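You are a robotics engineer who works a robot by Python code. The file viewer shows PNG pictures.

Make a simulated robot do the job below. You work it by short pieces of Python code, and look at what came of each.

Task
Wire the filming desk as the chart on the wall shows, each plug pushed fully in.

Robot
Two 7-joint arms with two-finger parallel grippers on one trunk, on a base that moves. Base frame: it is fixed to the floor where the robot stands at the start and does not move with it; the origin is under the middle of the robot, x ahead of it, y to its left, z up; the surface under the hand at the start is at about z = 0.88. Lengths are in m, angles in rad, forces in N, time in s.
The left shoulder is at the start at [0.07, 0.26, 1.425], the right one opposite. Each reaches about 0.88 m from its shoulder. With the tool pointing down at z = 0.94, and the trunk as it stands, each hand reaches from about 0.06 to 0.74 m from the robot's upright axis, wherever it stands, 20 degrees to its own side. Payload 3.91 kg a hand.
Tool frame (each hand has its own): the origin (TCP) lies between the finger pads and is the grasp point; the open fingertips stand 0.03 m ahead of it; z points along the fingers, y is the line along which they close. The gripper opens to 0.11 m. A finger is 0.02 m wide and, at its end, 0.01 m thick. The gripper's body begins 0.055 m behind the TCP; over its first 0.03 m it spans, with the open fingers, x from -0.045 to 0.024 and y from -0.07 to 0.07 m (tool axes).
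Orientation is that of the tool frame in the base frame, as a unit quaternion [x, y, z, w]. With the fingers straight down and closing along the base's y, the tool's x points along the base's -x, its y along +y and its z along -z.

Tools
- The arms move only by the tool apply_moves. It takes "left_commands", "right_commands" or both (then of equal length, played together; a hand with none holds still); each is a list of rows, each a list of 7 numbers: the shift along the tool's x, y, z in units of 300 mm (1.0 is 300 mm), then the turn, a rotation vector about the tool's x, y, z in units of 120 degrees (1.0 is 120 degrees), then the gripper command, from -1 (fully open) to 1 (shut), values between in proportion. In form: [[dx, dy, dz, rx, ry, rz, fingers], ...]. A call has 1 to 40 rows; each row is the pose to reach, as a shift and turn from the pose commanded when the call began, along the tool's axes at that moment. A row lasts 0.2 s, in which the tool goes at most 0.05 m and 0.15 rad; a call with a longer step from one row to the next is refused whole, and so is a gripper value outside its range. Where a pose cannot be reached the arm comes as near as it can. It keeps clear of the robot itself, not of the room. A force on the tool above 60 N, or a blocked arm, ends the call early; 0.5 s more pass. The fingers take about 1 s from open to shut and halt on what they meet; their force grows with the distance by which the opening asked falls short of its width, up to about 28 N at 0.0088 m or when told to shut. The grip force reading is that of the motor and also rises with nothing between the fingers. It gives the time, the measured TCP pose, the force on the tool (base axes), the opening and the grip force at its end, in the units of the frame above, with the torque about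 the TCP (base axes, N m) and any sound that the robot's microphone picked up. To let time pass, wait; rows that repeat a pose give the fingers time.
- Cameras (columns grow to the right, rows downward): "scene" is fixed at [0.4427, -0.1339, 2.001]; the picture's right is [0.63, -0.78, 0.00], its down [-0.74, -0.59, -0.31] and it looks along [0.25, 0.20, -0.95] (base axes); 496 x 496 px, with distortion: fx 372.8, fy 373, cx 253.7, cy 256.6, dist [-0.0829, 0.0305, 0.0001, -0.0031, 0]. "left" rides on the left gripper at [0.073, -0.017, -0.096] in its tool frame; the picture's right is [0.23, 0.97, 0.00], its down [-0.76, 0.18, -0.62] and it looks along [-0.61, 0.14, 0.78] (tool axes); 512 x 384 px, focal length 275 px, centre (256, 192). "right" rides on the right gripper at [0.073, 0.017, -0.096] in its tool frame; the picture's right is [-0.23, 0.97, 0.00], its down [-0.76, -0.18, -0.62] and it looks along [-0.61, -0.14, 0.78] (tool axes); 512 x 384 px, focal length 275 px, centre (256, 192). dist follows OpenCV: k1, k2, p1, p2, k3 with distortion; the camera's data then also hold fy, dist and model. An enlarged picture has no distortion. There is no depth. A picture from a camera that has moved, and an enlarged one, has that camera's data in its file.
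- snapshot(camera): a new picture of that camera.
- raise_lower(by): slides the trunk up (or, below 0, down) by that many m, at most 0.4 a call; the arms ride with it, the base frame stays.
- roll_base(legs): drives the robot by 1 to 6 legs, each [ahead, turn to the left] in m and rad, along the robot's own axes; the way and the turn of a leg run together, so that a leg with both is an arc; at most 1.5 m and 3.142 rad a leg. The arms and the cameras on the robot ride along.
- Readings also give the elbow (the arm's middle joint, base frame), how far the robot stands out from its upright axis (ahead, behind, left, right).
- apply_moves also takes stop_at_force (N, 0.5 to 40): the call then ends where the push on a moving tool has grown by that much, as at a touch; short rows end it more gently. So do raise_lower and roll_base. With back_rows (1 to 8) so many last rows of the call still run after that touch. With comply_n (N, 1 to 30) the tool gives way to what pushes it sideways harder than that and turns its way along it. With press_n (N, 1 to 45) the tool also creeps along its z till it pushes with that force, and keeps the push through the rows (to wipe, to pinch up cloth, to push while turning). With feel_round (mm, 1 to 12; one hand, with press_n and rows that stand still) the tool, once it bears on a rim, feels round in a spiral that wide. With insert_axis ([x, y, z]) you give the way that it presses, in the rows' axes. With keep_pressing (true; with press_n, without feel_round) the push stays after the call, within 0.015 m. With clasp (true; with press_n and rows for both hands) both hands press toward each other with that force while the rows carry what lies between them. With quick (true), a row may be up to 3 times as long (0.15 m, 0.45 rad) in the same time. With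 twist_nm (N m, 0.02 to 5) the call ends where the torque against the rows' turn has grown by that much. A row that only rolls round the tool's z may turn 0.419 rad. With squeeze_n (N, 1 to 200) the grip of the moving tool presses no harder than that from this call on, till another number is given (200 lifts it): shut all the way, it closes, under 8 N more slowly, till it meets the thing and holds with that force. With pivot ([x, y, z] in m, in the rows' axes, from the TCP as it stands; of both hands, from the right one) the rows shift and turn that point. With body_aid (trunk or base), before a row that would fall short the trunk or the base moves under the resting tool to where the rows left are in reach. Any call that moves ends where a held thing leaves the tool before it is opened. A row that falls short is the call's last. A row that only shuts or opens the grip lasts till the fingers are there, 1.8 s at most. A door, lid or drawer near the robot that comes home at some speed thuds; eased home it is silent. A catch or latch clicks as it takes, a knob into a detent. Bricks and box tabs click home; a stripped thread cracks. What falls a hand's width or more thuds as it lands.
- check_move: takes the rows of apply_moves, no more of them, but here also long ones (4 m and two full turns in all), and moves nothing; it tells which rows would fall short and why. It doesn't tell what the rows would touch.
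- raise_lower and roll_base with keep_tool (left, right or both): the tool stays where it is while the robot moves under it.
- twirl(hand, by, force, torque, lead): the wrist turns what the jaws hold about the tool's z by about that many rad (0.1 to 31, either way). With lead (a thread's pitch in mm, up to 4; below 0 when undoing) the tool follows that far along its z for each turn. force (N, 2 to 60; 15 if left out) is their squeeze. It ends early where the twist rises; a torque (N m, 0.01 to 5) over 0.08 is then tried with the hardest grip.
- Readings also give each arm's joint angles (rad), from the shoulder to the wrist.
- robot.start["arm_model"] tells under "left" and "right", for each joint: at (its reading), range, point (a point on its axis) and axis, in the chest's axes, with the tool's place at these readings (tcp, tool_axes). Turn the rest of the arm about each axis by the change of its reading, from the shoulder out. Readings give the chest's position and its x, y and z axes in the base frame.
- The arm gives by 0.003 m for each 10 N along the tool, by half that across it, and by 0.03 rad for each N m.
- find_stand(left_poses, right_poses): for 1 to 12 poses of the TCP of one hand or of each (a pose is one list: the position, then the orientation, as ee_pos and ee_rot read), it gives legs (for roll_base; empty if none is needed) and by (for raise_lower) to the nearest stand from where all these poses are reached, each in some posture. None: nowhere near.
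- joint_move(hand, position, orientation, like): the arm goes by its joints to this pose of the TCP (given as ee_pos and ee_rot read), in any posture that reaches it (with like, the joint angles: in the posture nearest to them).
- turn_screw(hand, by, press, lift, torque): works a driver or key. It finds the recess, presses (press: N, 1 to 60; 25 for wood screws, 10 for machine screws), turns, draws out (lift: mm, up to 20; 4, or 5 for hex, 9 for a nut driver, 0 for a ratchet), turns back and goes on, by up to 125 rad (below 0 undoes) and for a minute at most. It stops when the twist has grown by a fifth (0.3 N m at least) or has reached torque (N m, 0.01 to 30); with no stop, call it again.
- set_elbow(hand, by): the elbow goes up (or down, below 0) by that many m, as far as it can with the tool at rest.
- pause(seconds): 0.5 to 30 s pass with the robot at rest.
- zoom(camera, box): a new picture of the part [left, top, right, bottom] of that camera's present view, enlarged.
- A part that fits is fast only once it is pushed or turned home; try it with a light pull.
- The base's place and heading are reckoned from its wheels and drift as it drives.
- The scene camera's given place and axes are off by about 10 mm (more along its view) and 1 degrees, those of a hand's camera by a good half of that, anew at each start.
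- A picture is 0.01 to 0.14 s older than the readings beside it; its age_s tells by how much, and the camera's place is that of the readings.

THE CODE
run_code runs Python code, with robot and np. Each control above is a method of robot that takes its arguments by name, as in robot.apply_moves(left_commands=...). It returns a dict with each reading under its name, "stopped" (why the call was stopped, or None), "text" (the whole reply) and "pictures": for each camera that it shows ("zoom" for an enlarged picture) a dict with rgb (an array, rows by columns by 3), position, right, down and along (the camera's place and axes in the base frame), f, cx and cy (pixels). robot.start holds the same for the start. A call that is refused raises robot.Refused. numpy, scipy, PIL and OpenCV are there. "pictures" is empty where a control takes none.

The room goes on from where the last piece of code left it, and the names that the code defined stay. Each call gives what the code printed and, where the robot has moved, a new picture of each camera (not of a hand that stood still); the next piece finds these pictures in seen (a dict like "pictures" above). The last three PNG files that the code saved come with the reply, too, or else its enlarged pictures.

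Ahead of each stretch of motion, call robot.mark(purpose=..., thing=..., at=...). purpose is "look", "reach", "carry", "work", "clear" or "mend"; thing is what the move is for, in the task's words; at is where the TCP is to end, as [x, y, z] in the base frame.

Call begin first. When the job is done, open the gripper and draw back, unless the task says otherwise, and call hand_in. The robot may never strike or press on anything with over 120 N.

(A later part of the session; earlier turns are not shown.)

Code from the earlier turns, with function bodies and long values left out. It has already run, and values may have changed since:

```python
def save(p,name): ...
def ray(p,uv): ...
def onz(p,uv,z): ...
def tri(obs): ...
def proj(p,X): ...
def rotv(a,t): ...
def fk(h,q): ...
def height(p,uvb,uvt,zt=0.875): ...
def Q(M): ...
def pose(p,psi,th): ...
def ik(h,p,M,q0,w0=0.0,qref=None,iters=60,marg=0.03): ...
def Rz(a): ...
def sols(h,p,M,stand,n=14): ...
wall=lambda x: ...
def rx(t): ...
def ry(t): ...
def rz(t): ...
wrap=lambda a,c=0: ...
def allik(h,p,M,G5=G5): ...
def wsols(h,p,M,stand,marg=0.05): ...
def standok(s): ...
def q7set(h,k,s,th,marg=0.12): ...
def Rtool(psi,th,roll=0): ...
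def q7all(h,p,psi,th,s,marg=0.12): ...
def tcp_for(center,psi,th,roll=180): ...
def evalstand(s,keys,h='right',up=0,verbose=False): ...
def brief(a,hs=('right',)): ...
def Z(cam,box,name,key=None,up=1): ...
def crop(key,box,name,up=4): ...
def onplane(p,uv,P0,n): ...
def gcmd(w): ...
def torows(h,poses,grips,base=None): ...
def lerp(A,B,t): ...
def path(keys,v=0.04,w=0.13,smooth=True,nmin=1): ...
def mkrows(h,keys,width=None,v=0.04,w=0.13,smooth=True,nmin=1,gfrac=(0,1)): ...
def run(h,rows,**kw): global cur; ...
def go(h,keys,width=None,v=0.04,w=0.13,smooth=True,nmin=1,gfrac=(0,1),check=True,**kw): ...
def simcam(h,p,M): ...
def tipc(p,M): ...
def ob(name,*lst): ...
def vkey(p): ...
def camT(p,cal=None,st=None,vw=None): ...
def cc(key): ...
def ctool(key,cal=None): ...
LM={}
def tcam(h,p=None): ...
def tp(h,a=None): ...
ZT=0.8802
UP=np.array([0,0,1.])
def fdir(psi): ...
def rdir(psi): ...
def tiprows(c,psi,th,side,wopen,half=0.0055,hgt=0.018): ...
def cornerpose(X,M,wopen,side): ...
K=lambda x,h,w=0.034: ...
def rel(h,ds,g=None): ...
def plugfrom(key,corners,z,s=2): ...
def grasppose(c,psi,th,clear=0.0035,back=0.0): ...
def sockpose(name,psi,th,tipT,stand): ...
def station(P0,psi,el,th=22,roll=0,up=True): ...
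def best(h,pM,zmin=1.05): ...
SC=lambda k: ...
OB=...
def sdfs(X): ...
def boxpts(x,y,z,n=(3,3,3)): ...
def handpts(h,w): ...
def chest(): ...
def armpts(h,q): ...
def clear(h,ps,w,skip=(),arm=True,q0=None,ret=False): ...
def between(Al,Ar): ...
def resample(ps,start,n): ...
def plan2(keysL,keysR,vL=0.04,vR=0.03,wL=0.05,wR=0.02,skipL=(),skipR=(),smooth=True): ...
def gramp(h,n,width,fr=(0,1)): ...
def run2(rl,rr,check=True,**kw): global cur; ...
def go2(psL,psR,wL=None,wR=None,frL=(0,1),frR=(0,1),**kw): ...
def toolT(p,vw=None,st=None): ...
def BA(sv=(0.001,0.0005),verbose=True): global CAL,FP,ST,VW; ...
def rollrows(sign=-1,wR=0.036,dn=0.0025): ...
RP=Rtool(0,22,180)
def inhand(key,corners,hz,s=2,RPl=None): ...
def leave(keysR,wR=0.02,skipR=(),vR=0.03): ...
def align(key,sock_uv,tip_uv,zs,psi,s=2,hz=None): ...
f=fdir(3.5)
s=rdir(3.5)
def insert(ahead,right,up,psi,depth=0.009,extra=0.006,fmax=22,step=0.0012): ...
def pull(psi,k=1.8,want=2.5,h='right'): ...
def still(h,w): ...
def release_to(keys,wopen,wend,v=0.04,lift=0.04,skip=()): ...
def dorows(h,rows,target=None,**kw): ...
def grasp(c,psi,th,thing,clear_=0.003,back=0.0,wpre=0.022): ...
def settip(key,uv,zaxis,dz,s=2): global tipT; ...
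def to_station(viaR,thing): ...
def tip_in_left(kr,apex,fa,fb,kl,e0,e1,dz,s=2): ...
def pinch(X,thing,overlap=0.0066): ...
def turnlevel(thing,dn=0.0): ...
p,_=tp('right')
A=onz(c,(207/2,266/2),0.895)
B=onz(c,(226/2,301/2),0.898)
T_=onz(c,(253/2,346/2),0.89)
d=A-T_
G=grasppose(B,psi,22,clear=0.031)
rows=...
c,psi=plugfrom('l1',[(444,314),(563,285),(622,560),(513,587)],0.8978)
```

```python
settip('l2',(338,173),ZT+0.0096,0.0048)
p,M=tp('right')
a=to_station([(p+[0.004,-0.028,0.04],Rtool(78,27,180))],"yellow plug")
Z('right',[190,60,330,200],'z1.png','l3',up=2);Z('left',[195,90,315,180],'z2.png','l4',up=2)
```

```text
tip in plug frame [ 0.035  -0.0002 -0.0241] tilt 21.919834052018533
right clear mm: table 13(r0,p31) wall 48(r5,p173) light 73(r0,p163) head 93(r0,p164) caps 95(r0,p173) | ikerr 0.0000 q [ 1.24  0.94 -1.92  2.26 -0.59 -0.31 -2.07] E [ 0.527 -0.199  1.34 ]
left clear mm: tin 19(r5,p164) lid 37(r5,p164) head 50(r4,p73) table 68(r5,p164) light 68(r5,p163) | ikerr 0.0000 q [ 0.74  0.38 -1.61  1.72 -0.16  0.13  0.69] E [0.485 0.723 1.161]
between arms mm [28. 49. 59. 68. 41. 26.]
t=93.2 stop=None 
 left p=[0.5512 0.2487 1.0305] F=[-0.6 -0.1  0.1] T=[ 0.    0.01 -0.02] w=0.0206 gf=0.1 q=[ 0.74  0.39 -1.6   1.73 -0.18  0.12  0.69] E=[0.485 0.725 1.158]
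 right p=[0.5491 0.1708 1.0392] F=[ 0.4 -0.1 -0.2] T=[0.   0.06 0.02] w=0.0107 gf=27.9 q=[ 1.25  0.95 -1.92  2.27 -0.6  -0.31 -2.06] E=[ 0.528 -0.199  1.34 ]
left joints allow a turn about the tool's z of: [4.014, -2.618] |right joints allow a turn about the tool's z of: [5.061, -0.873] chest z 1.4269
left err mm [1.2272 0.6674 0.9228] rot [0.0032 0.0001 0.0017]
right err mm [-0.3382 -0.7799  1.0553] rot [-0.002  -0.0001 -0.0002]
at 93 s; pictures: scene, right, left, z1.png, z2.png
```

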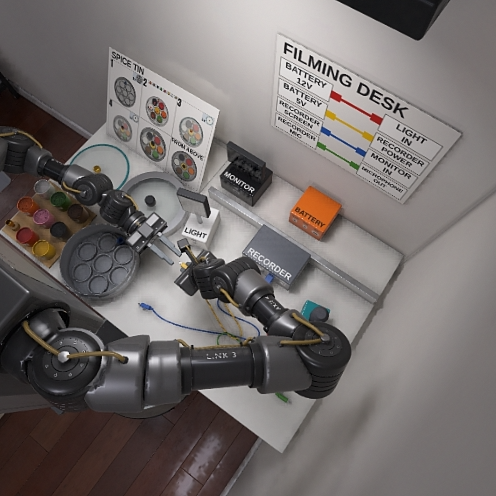

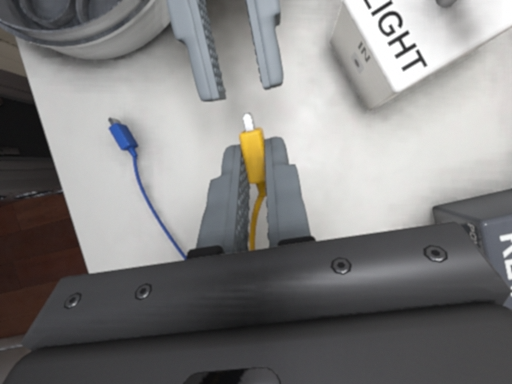

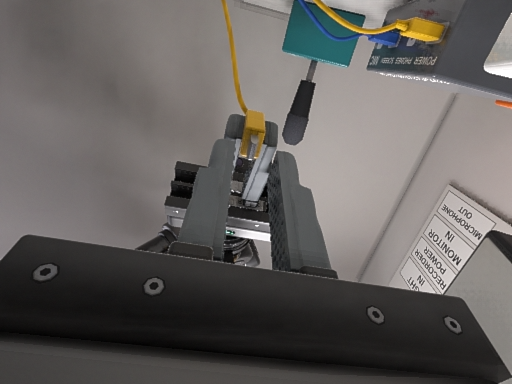

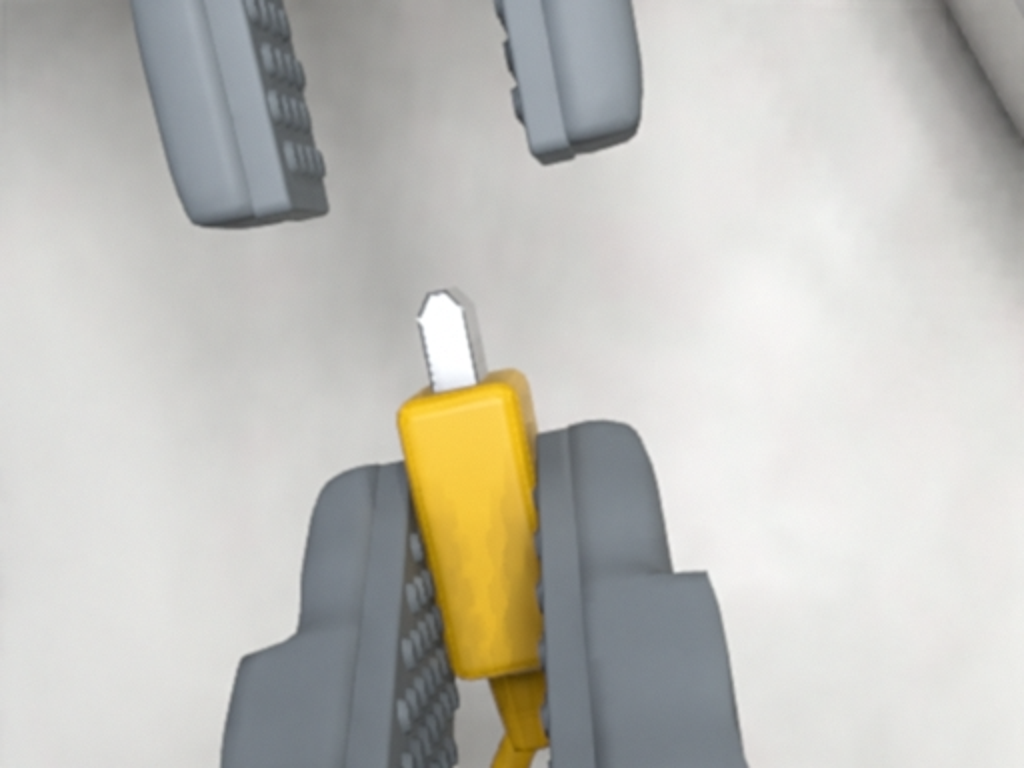

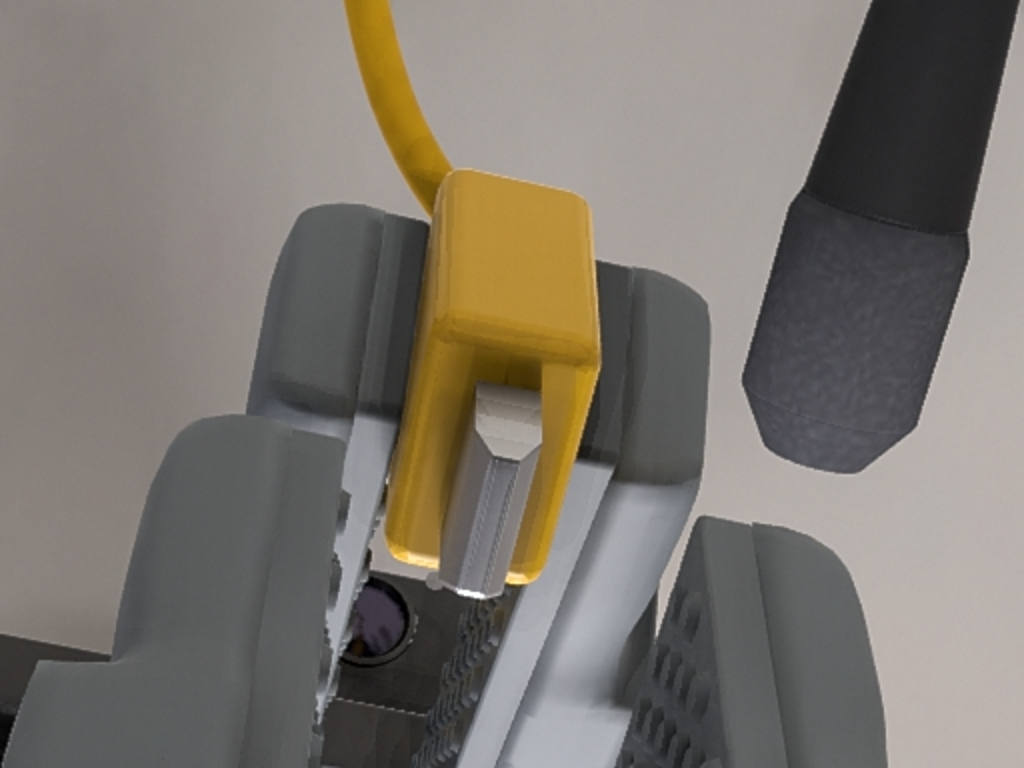

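```python
X=tip_in_left('l3',(440,293),(534,155),(291,209),'l4',(506,459),(472,593),0.0048)
assert abs(X[0])<0.004 and abs(X[1])<0.004 and 0.034<X[2]<0.045
a=pinch(X,"yellow plug")
Z('right',[200,70,320,190],'z3.png','l5')
if 0.0028<a['left_width']<0.0045:
    a=turnlevel("yellow plug",dn=0.001)
    Z('right',[200,70,320,190],'z1.png','l6',up=2);Z('left',[195,90,315,180],'z2.png','l7',up=2)
```

```text
gap 0.0097 lateral(right cam) -0.0001 tip in left [ 0.0002 -0.0001  0.0399] by poses [-0.0006 -0.0015  0.0406] apex [ 0.0351 -0.0005 -0.0193]
t=95.0 stop=None 
 left p=[0.5488 0.2317 1.0267] F=[ 0.7 -1.6  0.3] T=[ 0.05  0.03 -0.01] w=0.0035 gf=27.6 q=[ 0.73  0.34 -1.6   1.7  -0.18  0.11  0.68] E=[0.486 0.71  1.154]
left joints allow a turn about the tool's z of: [4.014, -2.618]
t=95.0 stop=None 
 right p=[0.5502 0.172  1.0394] F=[0.  0.7 1.3] T=[ 0.03 -0.03 -0.01] w=0.0107 gf=27.9 q=[ 1.25  0.95 -1.92  2.27 -0.6  -0.31 -2.06] E=[ 0.528 -0.199  1.34 ]
t=98.2 stop=None 
 left p=[0.5483 0.2319 1.0264] F=[-1.1  1.2  0.8] T=[ 0.04  0.06 -0.03] w=0.0035 gf=27.5 q=[ 0.55  0.32 -1.3   1.68 -0.45  0.09  2.11] E=[0.442 0.698 1.118]
 right p=[0.5494 0.1714 1.0384] F=[ 1.6 -1.3  0.3] T=[ 0.02  0.02 -0.08] w=0.0192 gf=28.2 q=[ 1.24  0.94 -1.92  2.26 -0.59 -0.31 -2.07] E=[ 0.528 -0.199  1.34 ]
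left joints allow a turn about the tool's z of: [5.585, -1.047] |right joints allow a turn about the tool's z of: [5.061, -0.873] chest z 1.4283
at 98 s; pictures: scene, right, left, z3.png, z1.png, z2.png
```

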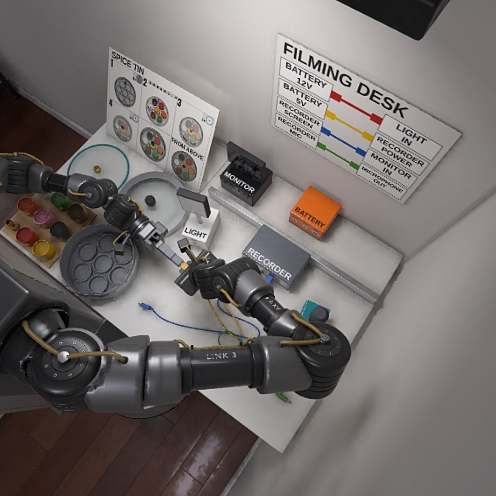

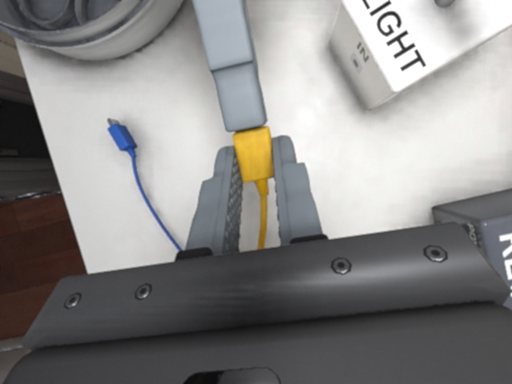

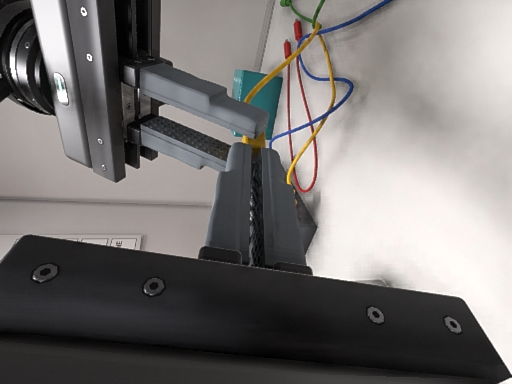

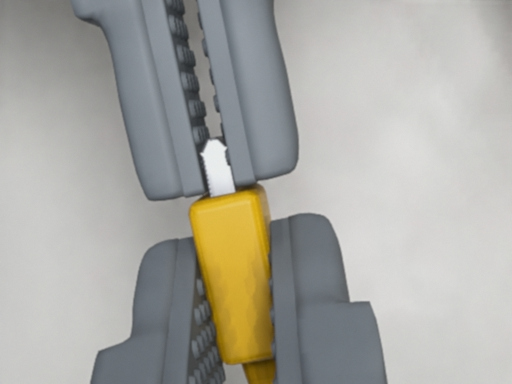

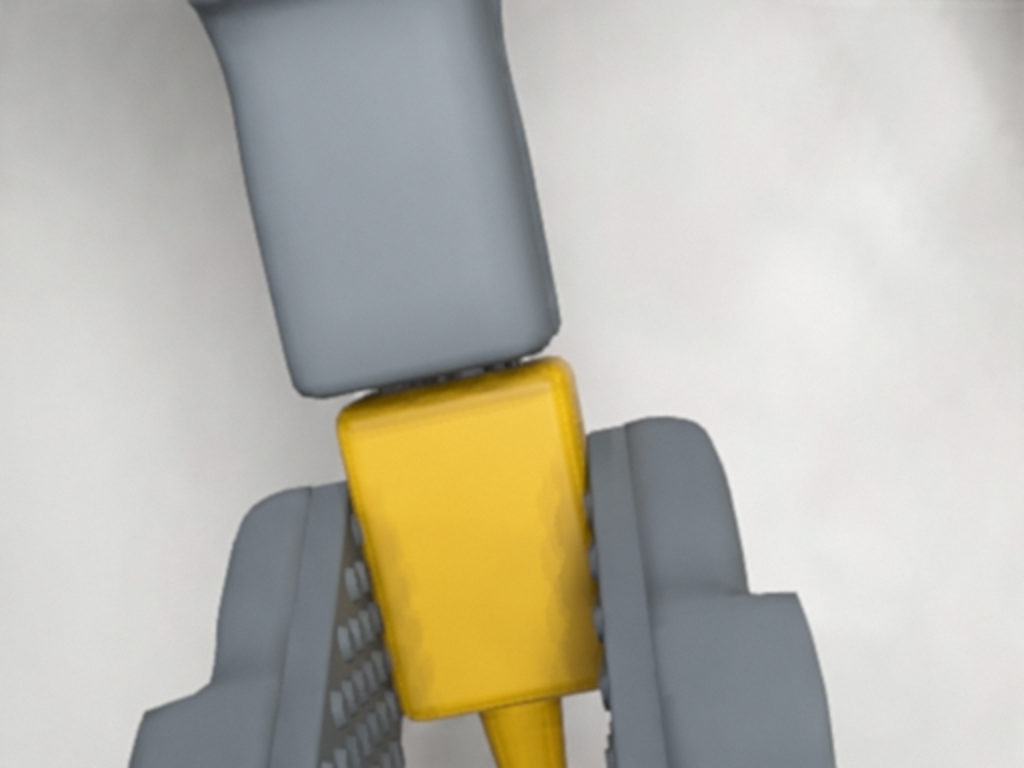

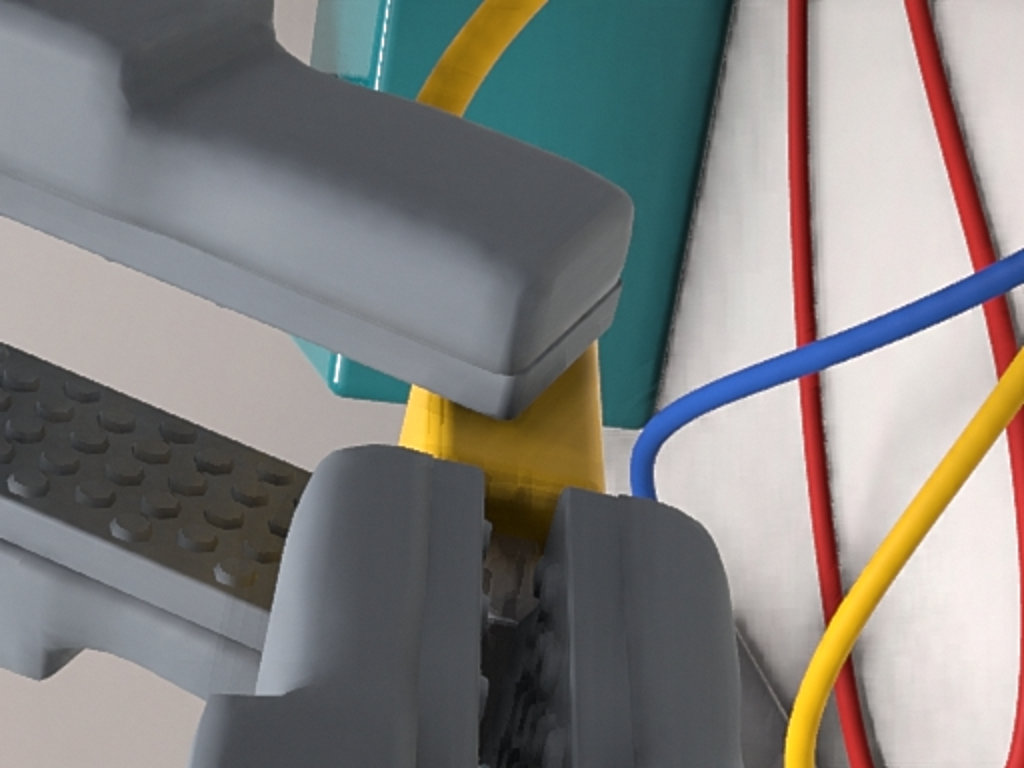

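```python
def line2(pa,a1,a2,pb,bs):
    o,d1=ray(pa,a1);_,d2=ray(pa,a2);n=np.cross(d1,d2);return [onplane(pb,b,o,n) for b in bs]
print('top rear edge',line2(cc('z3'),(27,328),(290,495),cc('b2'),[(720/2,122/2),(1000/2,12/2)]))
print('top front edge',line2(cc('z3'),(3,358),(218,495),cc('b2'),[(690/2,50/2),(820/2,3/2)]))
nM=fdir(3.7);Xb=[onz(cc('z3'),uv,0.883) for uv in [(98,335),(315,476)]];print(Xb)
Xt=[onz(cc('z3'),uv,0.952) for uv in [(86,262),(314,402)]];print(Xt)
print('MON',onplane(cc('z3'),(200,368),np.mean(Xb,0),nM),onz(cc('z3'),(200,368),0.9208))
Z('scene',[200,150,283,233],'z1.png','s3',up=2)
```

```text
top rear edge [array([0.8259, 0.1143, 0.93  ]), array([0.8231, 0.1538, 0.93  ])]
top front edge [array([0.808 , 0.1181, 0.9288]), array([0.8063, 0.1363, 0.9298])]
[array([0.8447, 0.3228, 0.883 ]), array([0.8521, 0.1979, 0.883 ])]
[array([0.844 , 0.3226, 0.952 ]), array([0.854 , 0.2006, 0.952 ])]
MON [0.8483 0.262  0.918 ] [0.8473 0.261  0.9208]
at 98 s; pictures: z1.png
```

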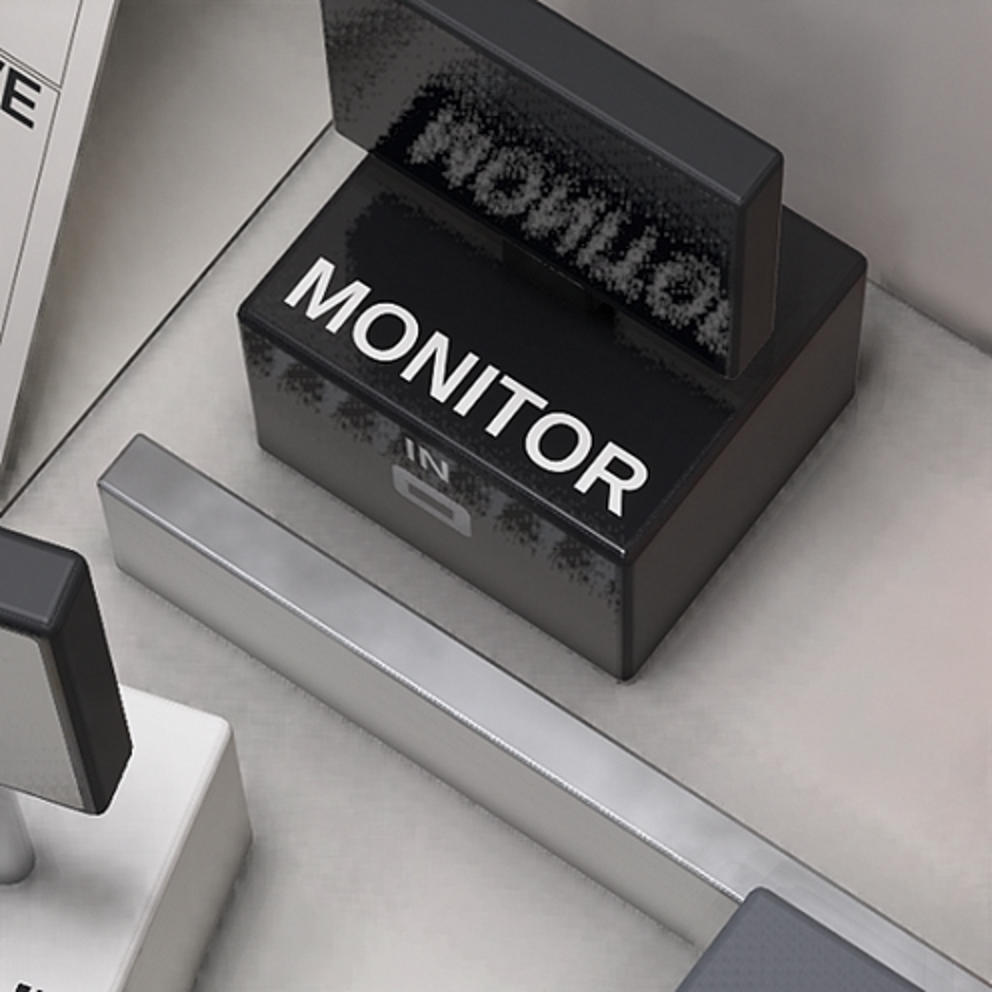

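```python
OB['rail']=('b',0.823,0.02,0.009,0.312,3.75,0.88,0.93);OB['rec']=('b',0.7535,0.028,0.055,0.084,3.6,0.88,0.955)
tipT=RP.T@np.array([0.0355,0,-0.0249])
LM['5V'][2]=0.9209
T=sockpose('5V',3.7,22,tipT,0.016);T=(T[0]+UP*0.028,T[1])
rl,rr,ps=leave([(np.array([0.62,0.09,1.04]),Rtool(40,27,180)),(np.array([0.76,0.0,1.025]),Rtool(8,22,180)),(T[0]+[-0.004,0,0.03],T[1]),T])
robot.mark(purpose="carry",thing="yellow plug to BATTERY 5V",at=T[0].tolist())
print(robot.check_move(left_commands=rl,right_commands=rr)['text'])
```

```text
right clear mm: rail 14(r17,p31) rec 22(r17,p17) wall 27(r6,p173) bat 31(r17,p7) table 62(r17,p1) | ikerr 0.0000 q [ 1.3   0.76 -1.88  1.33 -0.71 -0.28 -1.05] E [ 0.577 -0.146  1.342]
left clear mm: tin 33(r17,p164) light 40(r0,p73) head 41(r8,p73) lid 48(r17,p164) pole 80(r7,p73) | ikerr 0.0001 q [ 0.73  0.54 -1.51  1.84 -0.26  0.16  0.69] E [0.466 0.775 1.174]
between arms mm [ 12.  23.  39.  52.  68.  86. 102. 114. 136. 162. 183. 201. 222. 243. 264. 286. 302. 306.]
every row is in reach
at 98 s; pictures: scene
```

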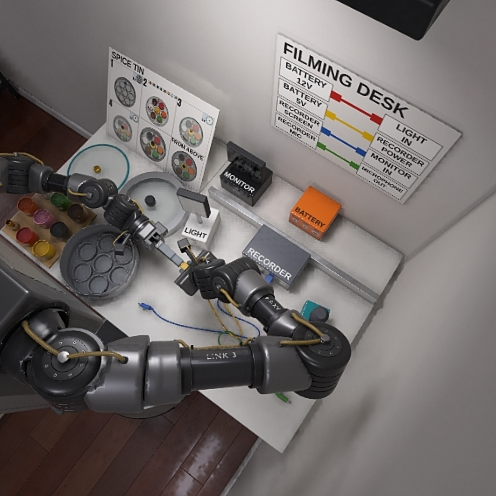

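```python
a=run2(rl,rr,check=False);print(1000*(tp('right')[0]-T[0]))
Z('right',[170,20,340,148],'z1.png','m1',up=2)
```

```text
t=102.5 stop=None 
 left p=[0.5525 0.3071 1.0508] F=[1.  1.3 0.2] T=[ 0.   -0.01  0.  ] w=0.0203 gf=0.1 q=[ 0.73  0.54 -1.53  1.85 -0.24  0.15  0.69] E=[0.466 0.778 1.175]
 right p=[ 0.8408 -0.0176  0.9734] F=[ 0.6 -0.5  0.2] T=[0.   0.02 0.02] w=0.0192 gf=27.7 q=[ 1.3   0.76 -1.87  1.33 -0.71 -0.27 -1.06] E=[ 0.578 -0.144  1.341]
left joints allow a turn about the tool's z of: [4.014, -2.443] |right joints allow a turn about the tool's z of: [6.283, -2.269] chest z 1.4276
[ 1.6753  1.2094 -0.3684]
at 103 s; pictures: scene, right, left, z1.png
```

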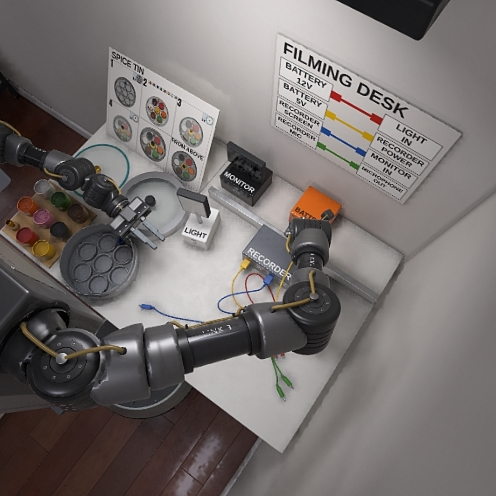

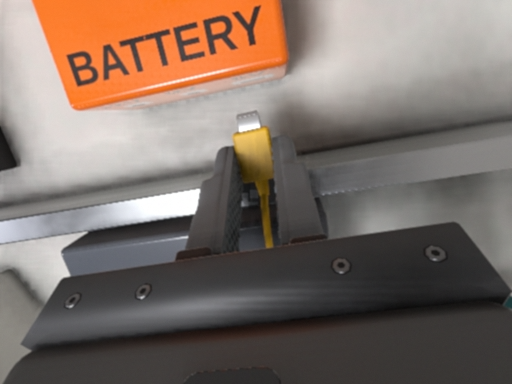

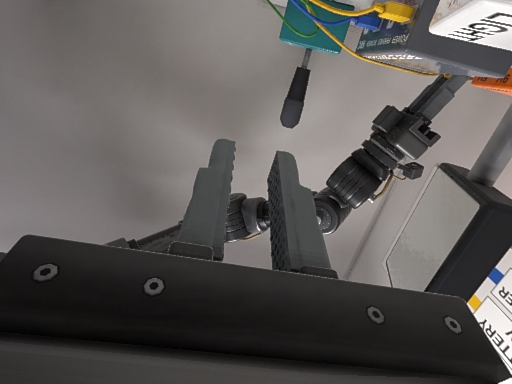

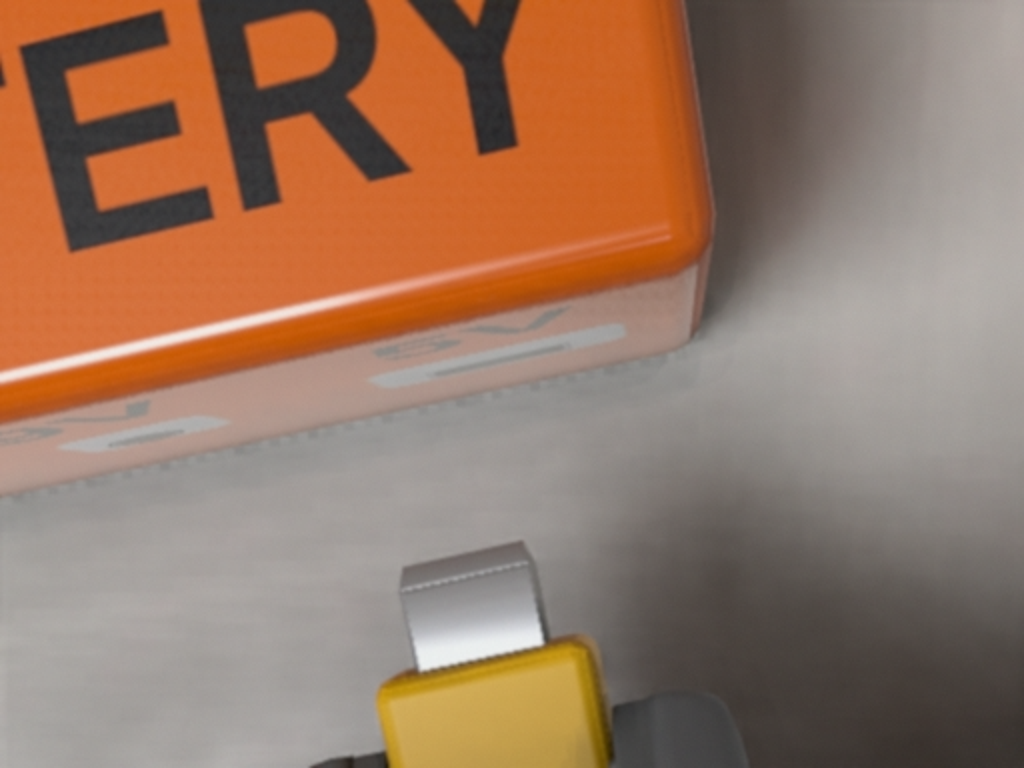

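```python
al=align('m1',(498,357),(463,555),0.9209,3.7)
f=fdir(3.7);s=rdir(3.7)
def lower_in(al,psi,stand=0.0035):
    f=fdir(psi);s=rdir(psi);D=al[0]-stand
    ds=[f*D*a_+s*al[1]*min(1,a_)+UP*al[2]*b_ for a_,b_ in [(0.35,0.1),(0.75,0.3),(0.95,0.55),(1,0.8),(1,0.95),(1,1)]]
    return run('right',rel('right',ds))
robot.mark(purpose="carry",thing="yellow plug to BATTERY 5V",at=(tp('right')[0]+f*(al[0]-0.0035)+s*al[1]+UP*al[2]).tolist())
assert 0.01<al[0]<0.025 and abs(al[1])<0.008
a=lower_in(al,3.7)
Z('right',[190,50,320,148],'z1.png','m2',up=2);Z('right',[210,140,310,250],'z2.png','m3',up=2)
```

```text
socket [ 0.8945 -0.0195  0.9209] tip [ 0.8764 -0.0166  0.9487] model tip [ 0.8764 -0.0167  0.9487] | ahead 0.0179 right 0.0040 up(cam) -0.0278 up(avg) -0.0277
 axis [0.9974 0.0715 0.0029] roll 0.004957029173031049
t=104.2 stop=None 
 right p=[ 0.8551 -0.0204  0.9466] F=[-1.4  0.1  1.4] T=[0.03 0.07 0.03] w=0.0192 gf=28.2 q=[ 1.25  0.7  -1.88  1.18 -0.66 -0.21 -1.12] E=[ 0.584 -0.128  1.326]
right joints allow a turn about the tool's z of: [6.283, -2.269]
at 104 s; pictures: scene, right, z1.png, z2.png
```

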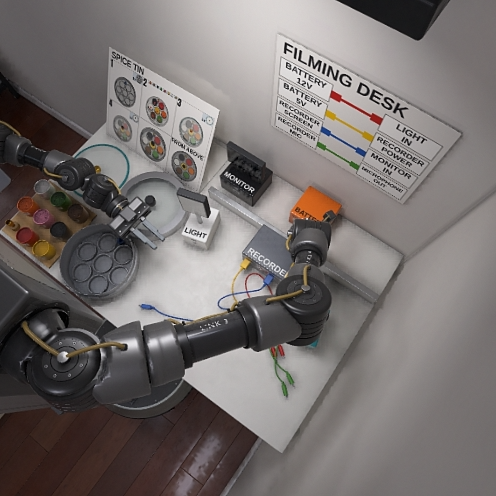

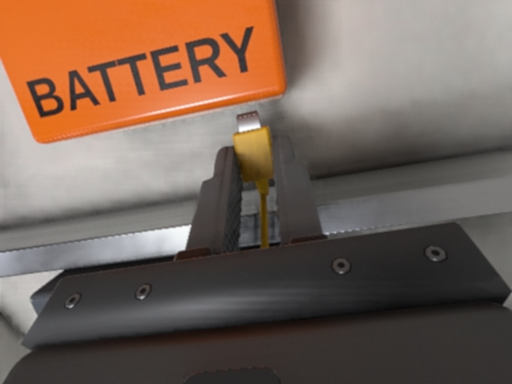

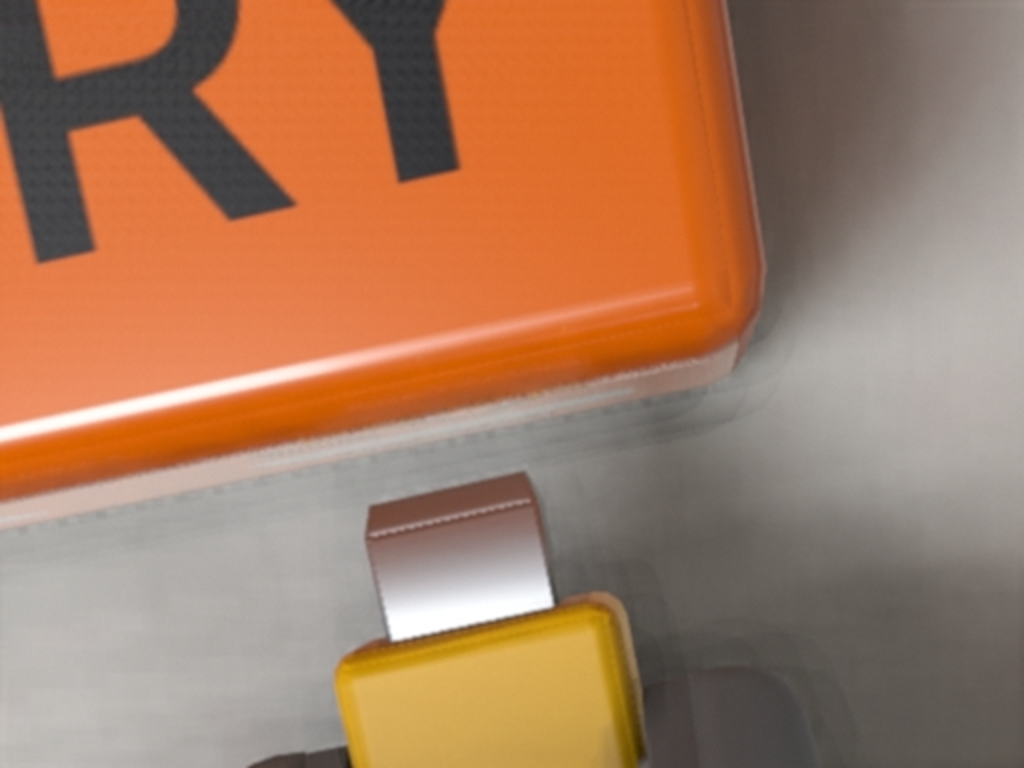

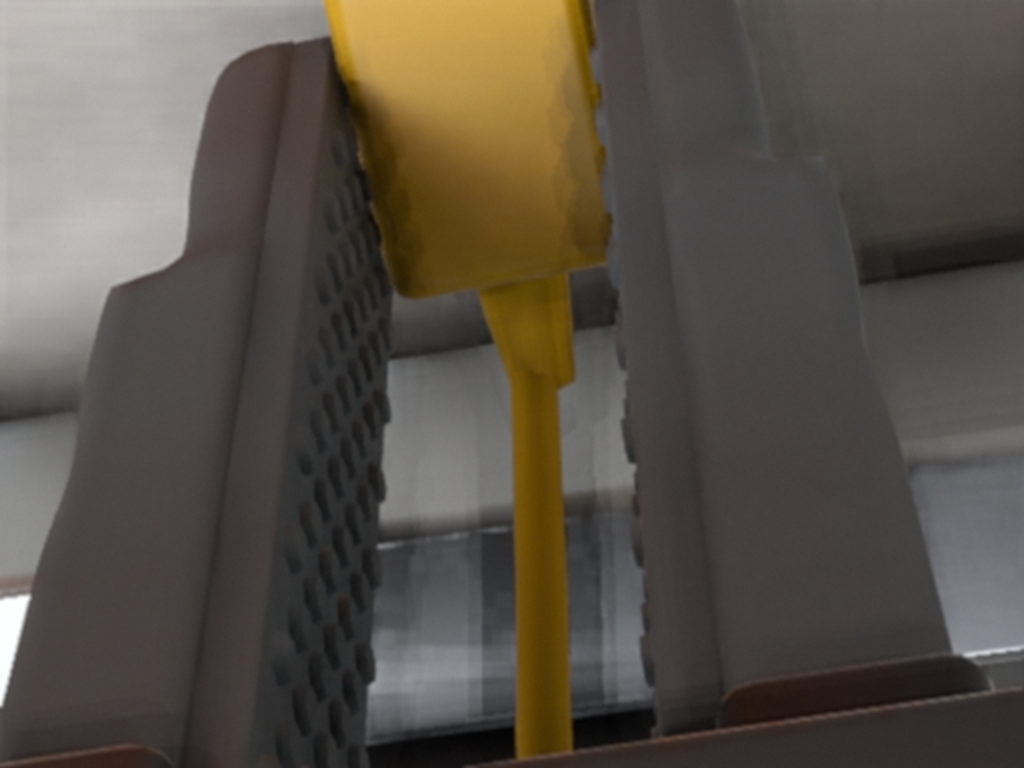

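```python
def carry_mark(k1,uv1,sock1,k2,uv2,zs,ztop=0.955,s_=2):
    m1=np.mean([onz(cc(k1),np.array(u)/s_,ztop) for u in uv1],0);S1=onz(cc(k1),np.array(sock1)/s_,zs)
    m2=np.mean([onz(cc(k2),np.array(u)/s_,ztop) for u in uv2],0);S2=m2+S1-m1
    print('marks',m1,m2,'tri',[tri([(cc(k1),np.array(a)/s_),(cc(k2),np.array(b)/s_)])[0] for a,b in zip(uv1,uv2)])
    return proj(cc(k2),S2)*s_
uv=carry_mark('m1',[(480,156),(518,148),(244,211)],(498,357),'m2',[(399,183),(459,169),(37,264)],0.9209);print(uv)
al=align('m2',uv,(448,489),0.9209,3.7)
assert abs(al[1])<0.003 and abs(al[2])<0.003
robot.mark(purpose="work",thing="yellow plug into BATTERY 5V",at=(tp('right')[0]+f*(al[0]+0.009)).tolist())
def insert2(ahead,right,up,psi,depth=0.009,extra=0.006,fmax=18,step=0.0012):
    f=fdir(psi);s=rdir(psi);lat=right*s+up*UP
    ds=[lat+f*x for x in np.arange(min(0.0005,ahead-0.0025),ahead+depth+extra+1e-6,step)]
    p,M=tp('right');a=run('right',rel('right',ds),stop_at_force=fmax);p2,_=tp('right')
    print('rows',len(ds),'travel past face %.4f'%((p2-p)@f-ahead),'right %.4f up %.4f'%((p2-p)@s,(p2-p)[2]));return a
a=insert2(al[0],al[1],al[2],3.7)
if 'snap' in a['text']: a=pull(3.7,k=1.7,want=3)
Z('right',[190,70,320,200],'z1.png','m4',up=2)
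```

```text
marks [ 0.9057 -0.0176  0.955 ] [ 0.9055 -0.0172  0.955 ] tri [array([ 0.9053, -0.0232,  0.9592]), array([ 0.9057, -0.0261,  0.9578]), array([ 0.9043, -0.0044,  0.9587])]
[445.1363 429.0751]
socket [ 0.8944 -0.0191  0.9209] tip [ 0.8905 -0.0188  0.922 ] model tip [ 0.8905 -0.0189  0.922 ] | ahead 0.0038 right 0.0005 up(cam) -0.0011 up(avg) -0.0010
 axis [0.9974 0.0714 0.0023] roll 0.006280784452535183
t=107.8 stop=None 
 right p=[ 0.8674 -0.0201  0.9458] F=[-11.3  -1.1   0.8] T=[-0.01  0.26  0.  ] w=0.0192 gf=28.3 q=[ 1.25  0.65 -1.88  1.07 -0.67 -0.16 -1.14] E=[ 0.595 -0.111  1.315]
right joints allow a turn about the tool's z of: [6.283, -2.269] |heard: snap
rows 16 travel past face 0.0087 right 0.0006 up -0.0016
t=108.8 stop=None 
 right p=[ 0.867  -0.0201  0.9453] F=[ 3.3 -0.1 -0.6] T=[-0.04 -0.03 -0.02] w=0.0192 gf=27.7 q=[ 1.24  0.67 -1.87  1.11 -0.65 -0.18 -1.14] E=[ 0.589 -0.118  1.316]
right joints allow a turn about the tool's z of: [6.283, -2.269]
commanded back 0.0084 moved -0.0001 pull 3.3 N
at 109 s; pictures: scene, right, z1.png
```

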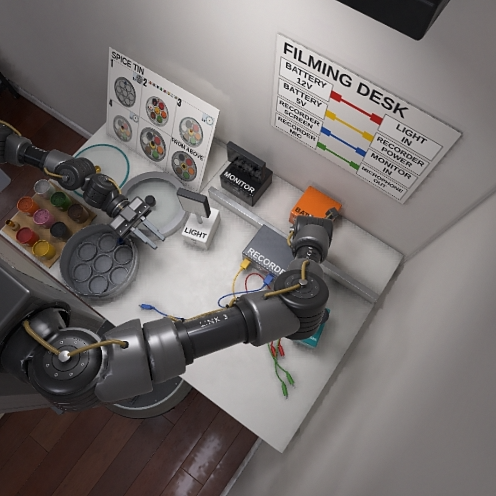

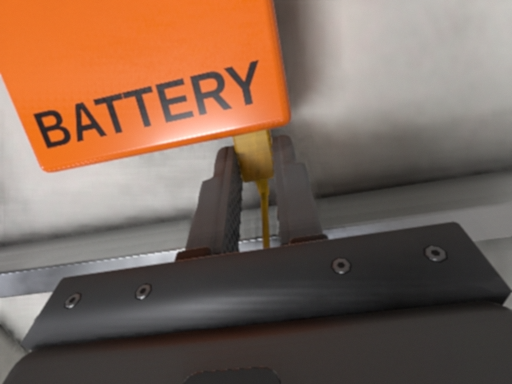

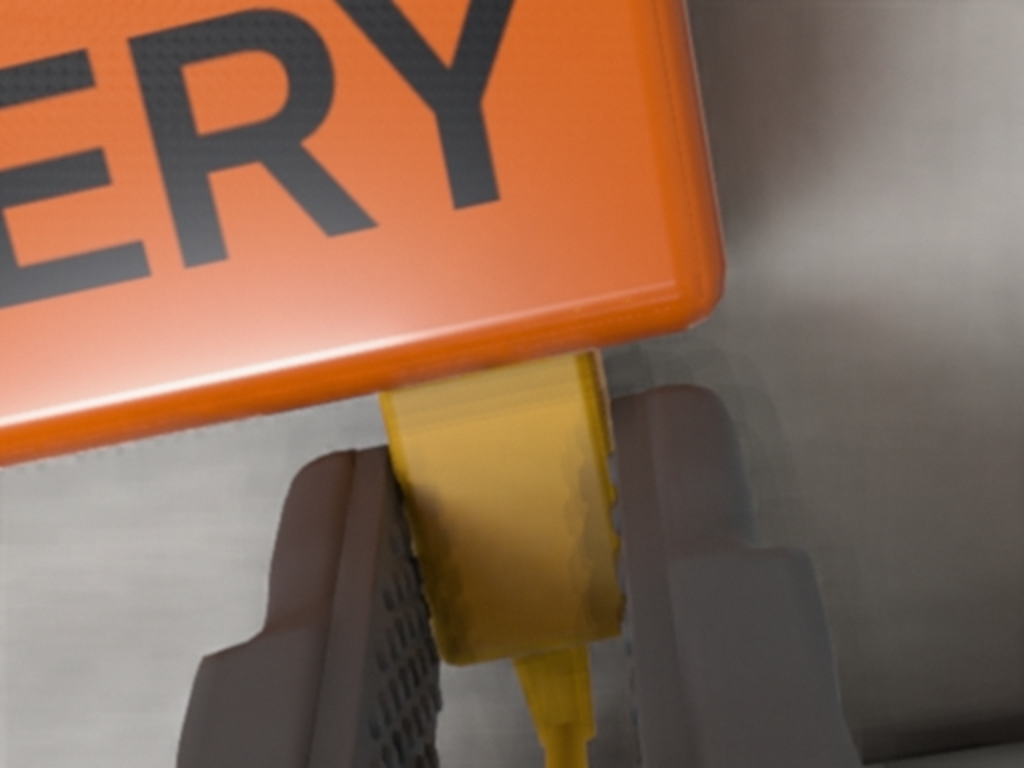

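```python
c=cc('z11')
for z in (1.02,1.03):
    B=onz(c,(289,259),z);print(z,B,onz(c,(303,226),z),onz(c,(140,207),z),'top',height(c,(289,259),(263,166),z))
print([onz(c,uv,1.108) for uv in [(263,166),(281,129),(99,111),(117,77)]])
c=cc('z3')
for z in (0.97,0.98,0.99):
    print(z,onz(c,(378,293),z),onz(c,(401,265),z),onz(c,(142,148),z),'top',height(c,(378,293),(384,190),z))
print('monitor rear', onz(c,(450,308),0.883),'wall foot',onz(cc('s3'),(900/2,288/2),ZT),onz(cc('s3'),(985/2,350/2),ZT), 'wall by battery',onz(cc('z2'),(440,300),ZT))
Z('scene',[130,270,310,410],'z1.png','s4',up=2);Z('left',[380,130,512,330],'z2.png','n0',up=2)
```

```text
1.02 [0.6972 0.2345 1.02  ] [0.7142 0.2404 1.02  ] [0.6731 0.3071 1.02  ] top (np.float64(0.10014825543652517), np.float64(0.00044934678694912277))
1.03 [0.6946 0.2309 1.03  ] [0.7114 0.2367 1.03  ] [0.6707 0.3027 1.03  ] top (np.float64(0.09910953718623916), np.float64(0.00044468624936630524))
[array([0.7003, 0.2397, 1.108 ]), array([0.7187, 0.2453, 1.108 ]), array([0.6753, 0.313 , 1.108 ]), array([0.6926, 0.318 , 1.108 ])]
0.97 [0.9054 0.2061 0.97  ] [0.9225 0.2068 0.97  ] [0.8962 0.3324 0.97  ] top (np.float64(0.08442577082288172), np.float64(8.25776498622478e-05))
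0.98 [0.9009 0.2029 0.98  ] [0.9178 0.2036 0.98  ] [0.8918 0.3279 0.98  ] top (np.float64(0.08359329454013764), np.float64(8.176339688804131e-05))
0.99 [0.8964 0.1997 0.99  ] [0.9131 0.2004 0.99  ] [0.8873 0.3235 0.99  ] top (np.float64(0.08276081825739356), np.float64(8.094914391378944e-05))
monitor rear [0.9601 0.2025 0.883 ] wall foot [0.9974 0.2155 0.8802] [0.9968 0.1849 0.8802] wall by battery [ 1.0091 -0.0502  0.8802]
at 109 s; pictures: z1.png, z2.png
```

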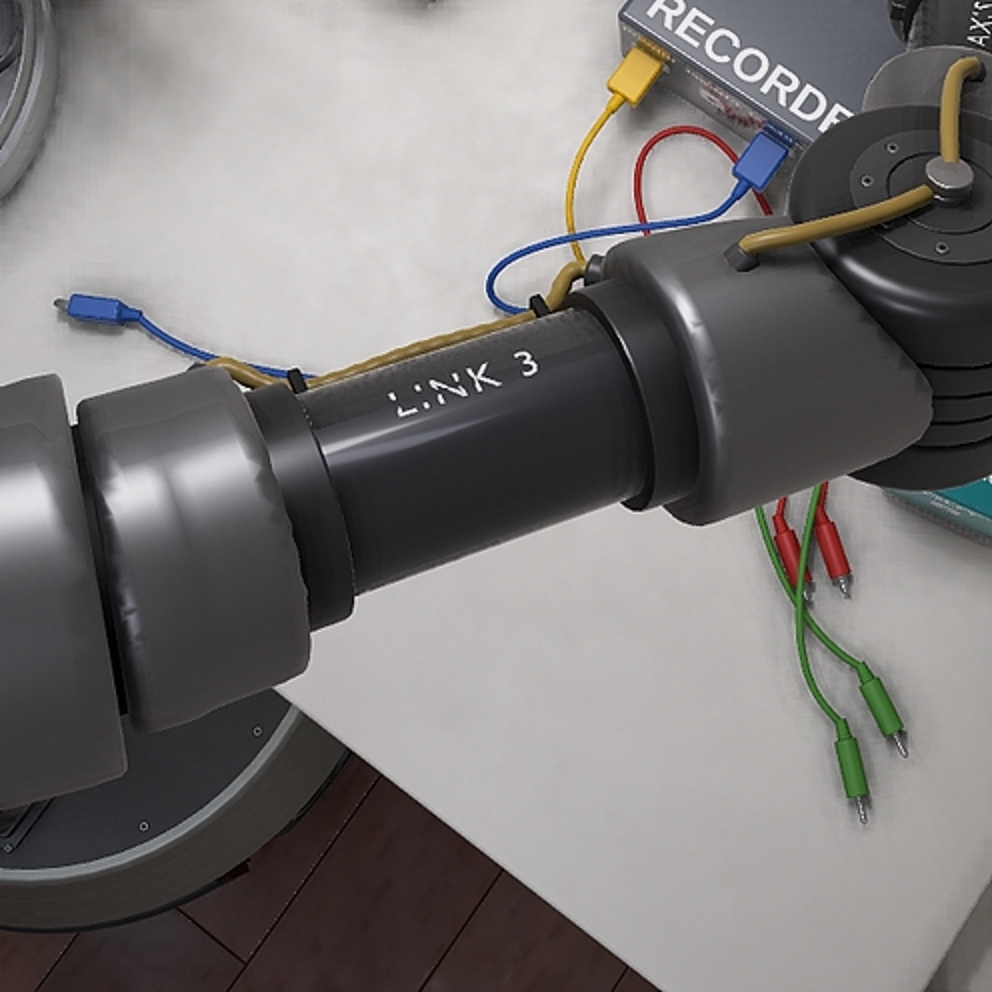

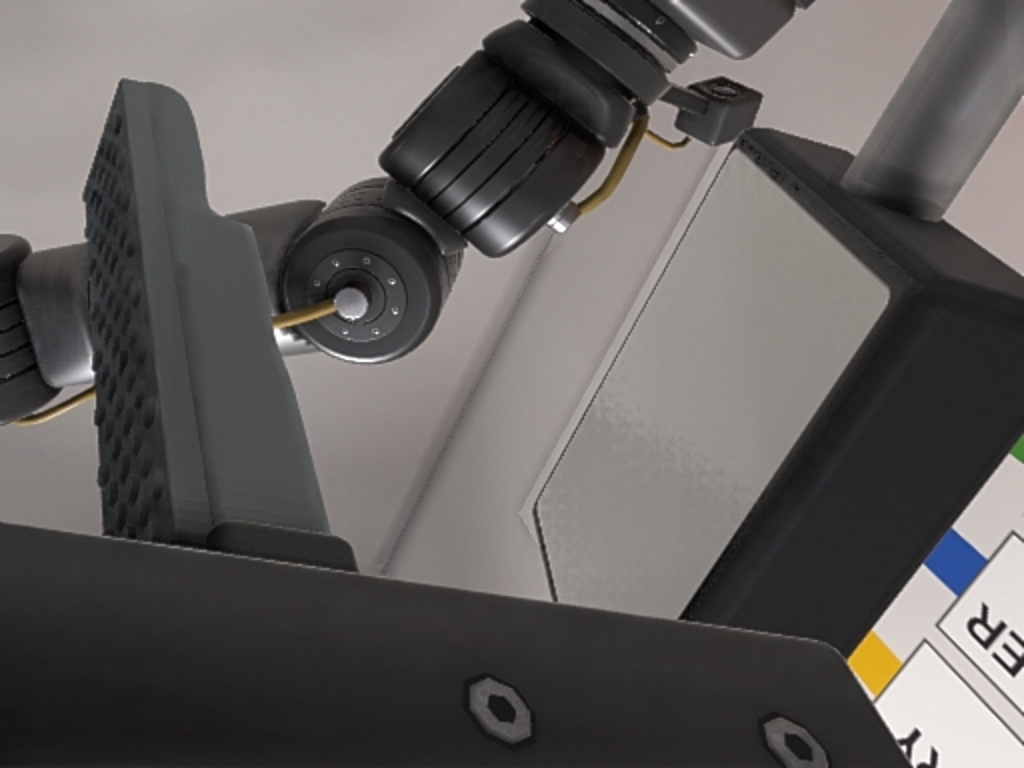

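```python
OB['head']=('b',0.69,0.269,0.011,0.04,18.9,1.023,1.128);OB['screen']=('b',0.903,0.262,0.01,0.063,3.7,0.982,1.07);OB['mon']=('b',0.903,0.264,0.055,0.063,3.7,0.88,0.955)
OB['bat']=('b',0.946,0.023,0.055,0.058,3.7,0.88,0.955)
LM['MON']=np.array([0.8478,0.261,0.9207])
for th in (10,14,18):
    tT=Rtool(0,th,180).T@np.array([0.0245+0.03*np.sin(np.radians(th)),0,-0.03*np.cos(np.radians(th))+0.003])
    T=sockpose('MON',3.7,th,tT,0.0);M=T[1]
    ps=path([tp('right'),(T[0]+[-0.03,-0.15,0.08],M),(T[0]+[-0.012,0,0.03],M),(T[0]+[0,0,0.022],M)])
    print(th,end=' ');clear('right',ps[-5:],0.019,skip=('mon','rail'))
    clear('right',[(T[0]+0.009*fdir(3.7),M)],0.019,skip=('mon','rail','head'))
c=cc('s4');A=onz(c,(55/2,302/2),0.895);B=onz(c,(97/2,308/2),0.899);T_=onz(c,(138/2,316/2),0.89);d=A-T_;psi=np.degrees(np.arctan2(d[1],d[0]));print(A,B,psi)
```

```text
10 right clear mm: screen -6(r4,p164) head 13(r3,p168) rec 31(r0,p31) light 43(r2,p3) pole 46(r2,p57) | ikerr 0.0000 q [ 1.3   0.13 -1.8   1.02 -1.1  -0.24 -0.69] E [0.645 0.08  1.318]
right clear mm: screen -20(r0,p164) table 36(r0,p1) light 43(r0,p65) board 48(r0,p147) pole 68(r0,p166) | ikerr 0.0001 q [ 1.25  0.09 -1.79  0.88 -1.06 -0.22 -0.78] E [0.639 0.095 1.302]
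14 right clear mm: head -1(r3,p168) screen 4(r4,p164) rec 30(r0,p31) pole 40(r2,p57) light 43(r2,p17) | ikerr 0.0000 q [ 1.29  0.16 -1.79  1.12 -1.06 -0.34 -0.65] E [0.644 0.065 1.315]
right clear mm: screen -10(r0,p164) table 35(r0,p1) light 37(r0,p65) board 50(r0,p147) pole 58(r0,p166) | ikerr 0.0000 q [ 1.24  0.13 -1.78  1.   -1.02 -0.33 -0.74] E [0.639 0.078 1.298]
18 right clear mm: head -15(r3,p168) screen 14(r4,p164) rec 29(r0,p31) pole 35(r2,p57) light 41(r2,p17) | ikerr 0.0000 q [ 1.27  0.19 -1.79  1.2  -1.02 -0.44 -0.62] E [0.642 0.054 1.311]
right clear mm: screen 0(r0,p164) light 31(r0,p65) table 34(r0,p1) pole 48(r0,p166) board 52(r0,p147) | ikerr 0.0000 q [ 1.23  0.17 -1.78  1.09 -0.97 -0.43 -0.71] E [0.637 0.064 1.294]
[0.3902 0.2584 0.895 ] [0.4021 0.2372 0.899 ] 119.99407797892148
at 109 s; pictures: none, as the robot has not moved
```

```python
G=grasppose(B,psi,22,clear=0.031)
rows,ps=release_to([(np.array([0.79,0.0,1.05]),Rtool(12,20,180)),(np.array([0.56,0.11,1.035]),Rtool(75,20,180)),(G[0]+[0.025,-0.03,0.03],Rtool(psi-8,22,180)),G],0.032,0.03,lift=0.06,v=0.045)
robot.mark(purpose="reach",thing="blue cable's other plug",at=G[0].tolist())
print(len(rows),robot.check_move(right_commands=rows)['text'])
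```

```text
right clear mm: bat 5(r0,p33) rec 24(r0,p67) rail 26(r0,p16) table 31(r19,p1) wall 35(r9,p173) | ikerr 0.0001 q [ 1.02  0.51 -2.05  2.24 -0.79 -0.65 -2.21] E [ 0.577 -0.067  1.236]
left clear mm: tin 34(r0,p164) lid 49(r0,p164) head 72(r0,p73) table 89(r0,p164) light 95(r0,p35) | ikerr 0.0000 q [ 0.73  0.54 -1.53  1.85 -0.24  0.16  0.7 ] E [0.468 0.777 1.176]
between arms mm [321. 322. 310. 288. 266. 250. 234. 212. 192. 176. 167. 157. 145. 125. 103.  84.  76.  75.  73.  76.]
20 every row is in reach
at 109 s; pictures: scene
```

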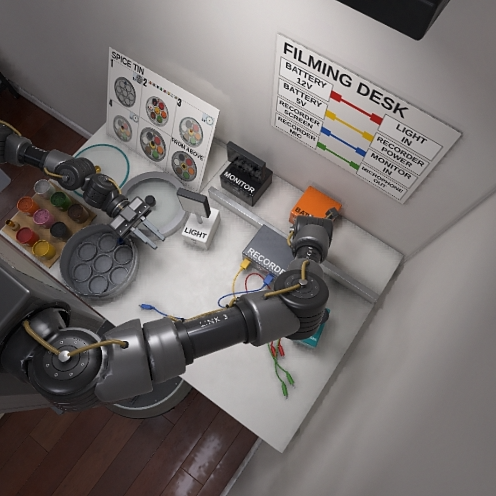

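```python
a=dorows('right',rows,G)
Z('right',[180,80,340,200],'z1.png','n1',up=2);Z('scene',[190,190,340,410],'z2.png','s5',up=2)
```

```text
t=114.3 stop=None 
 right p=[0.4049 0.2285 0.9447] F=[-0.1  0.8  0.2] T=[-0.04  0.    0.  ] w=0.0310 gf=0.1 q=[ 1.02  0.5  -2.05  2.25 -0.8  -0.65 -2.19] E=[ 0.577 -0.065  1.236]
right joints allow a turn about the tool's z of: [5.061, -0.698]
 err mm [-3.1084  1.0657  1.6185] rot [ 0.0008  0.0061 -0.0008]
at 114 s; pictures: scene, right, z1.png, z2.png
```

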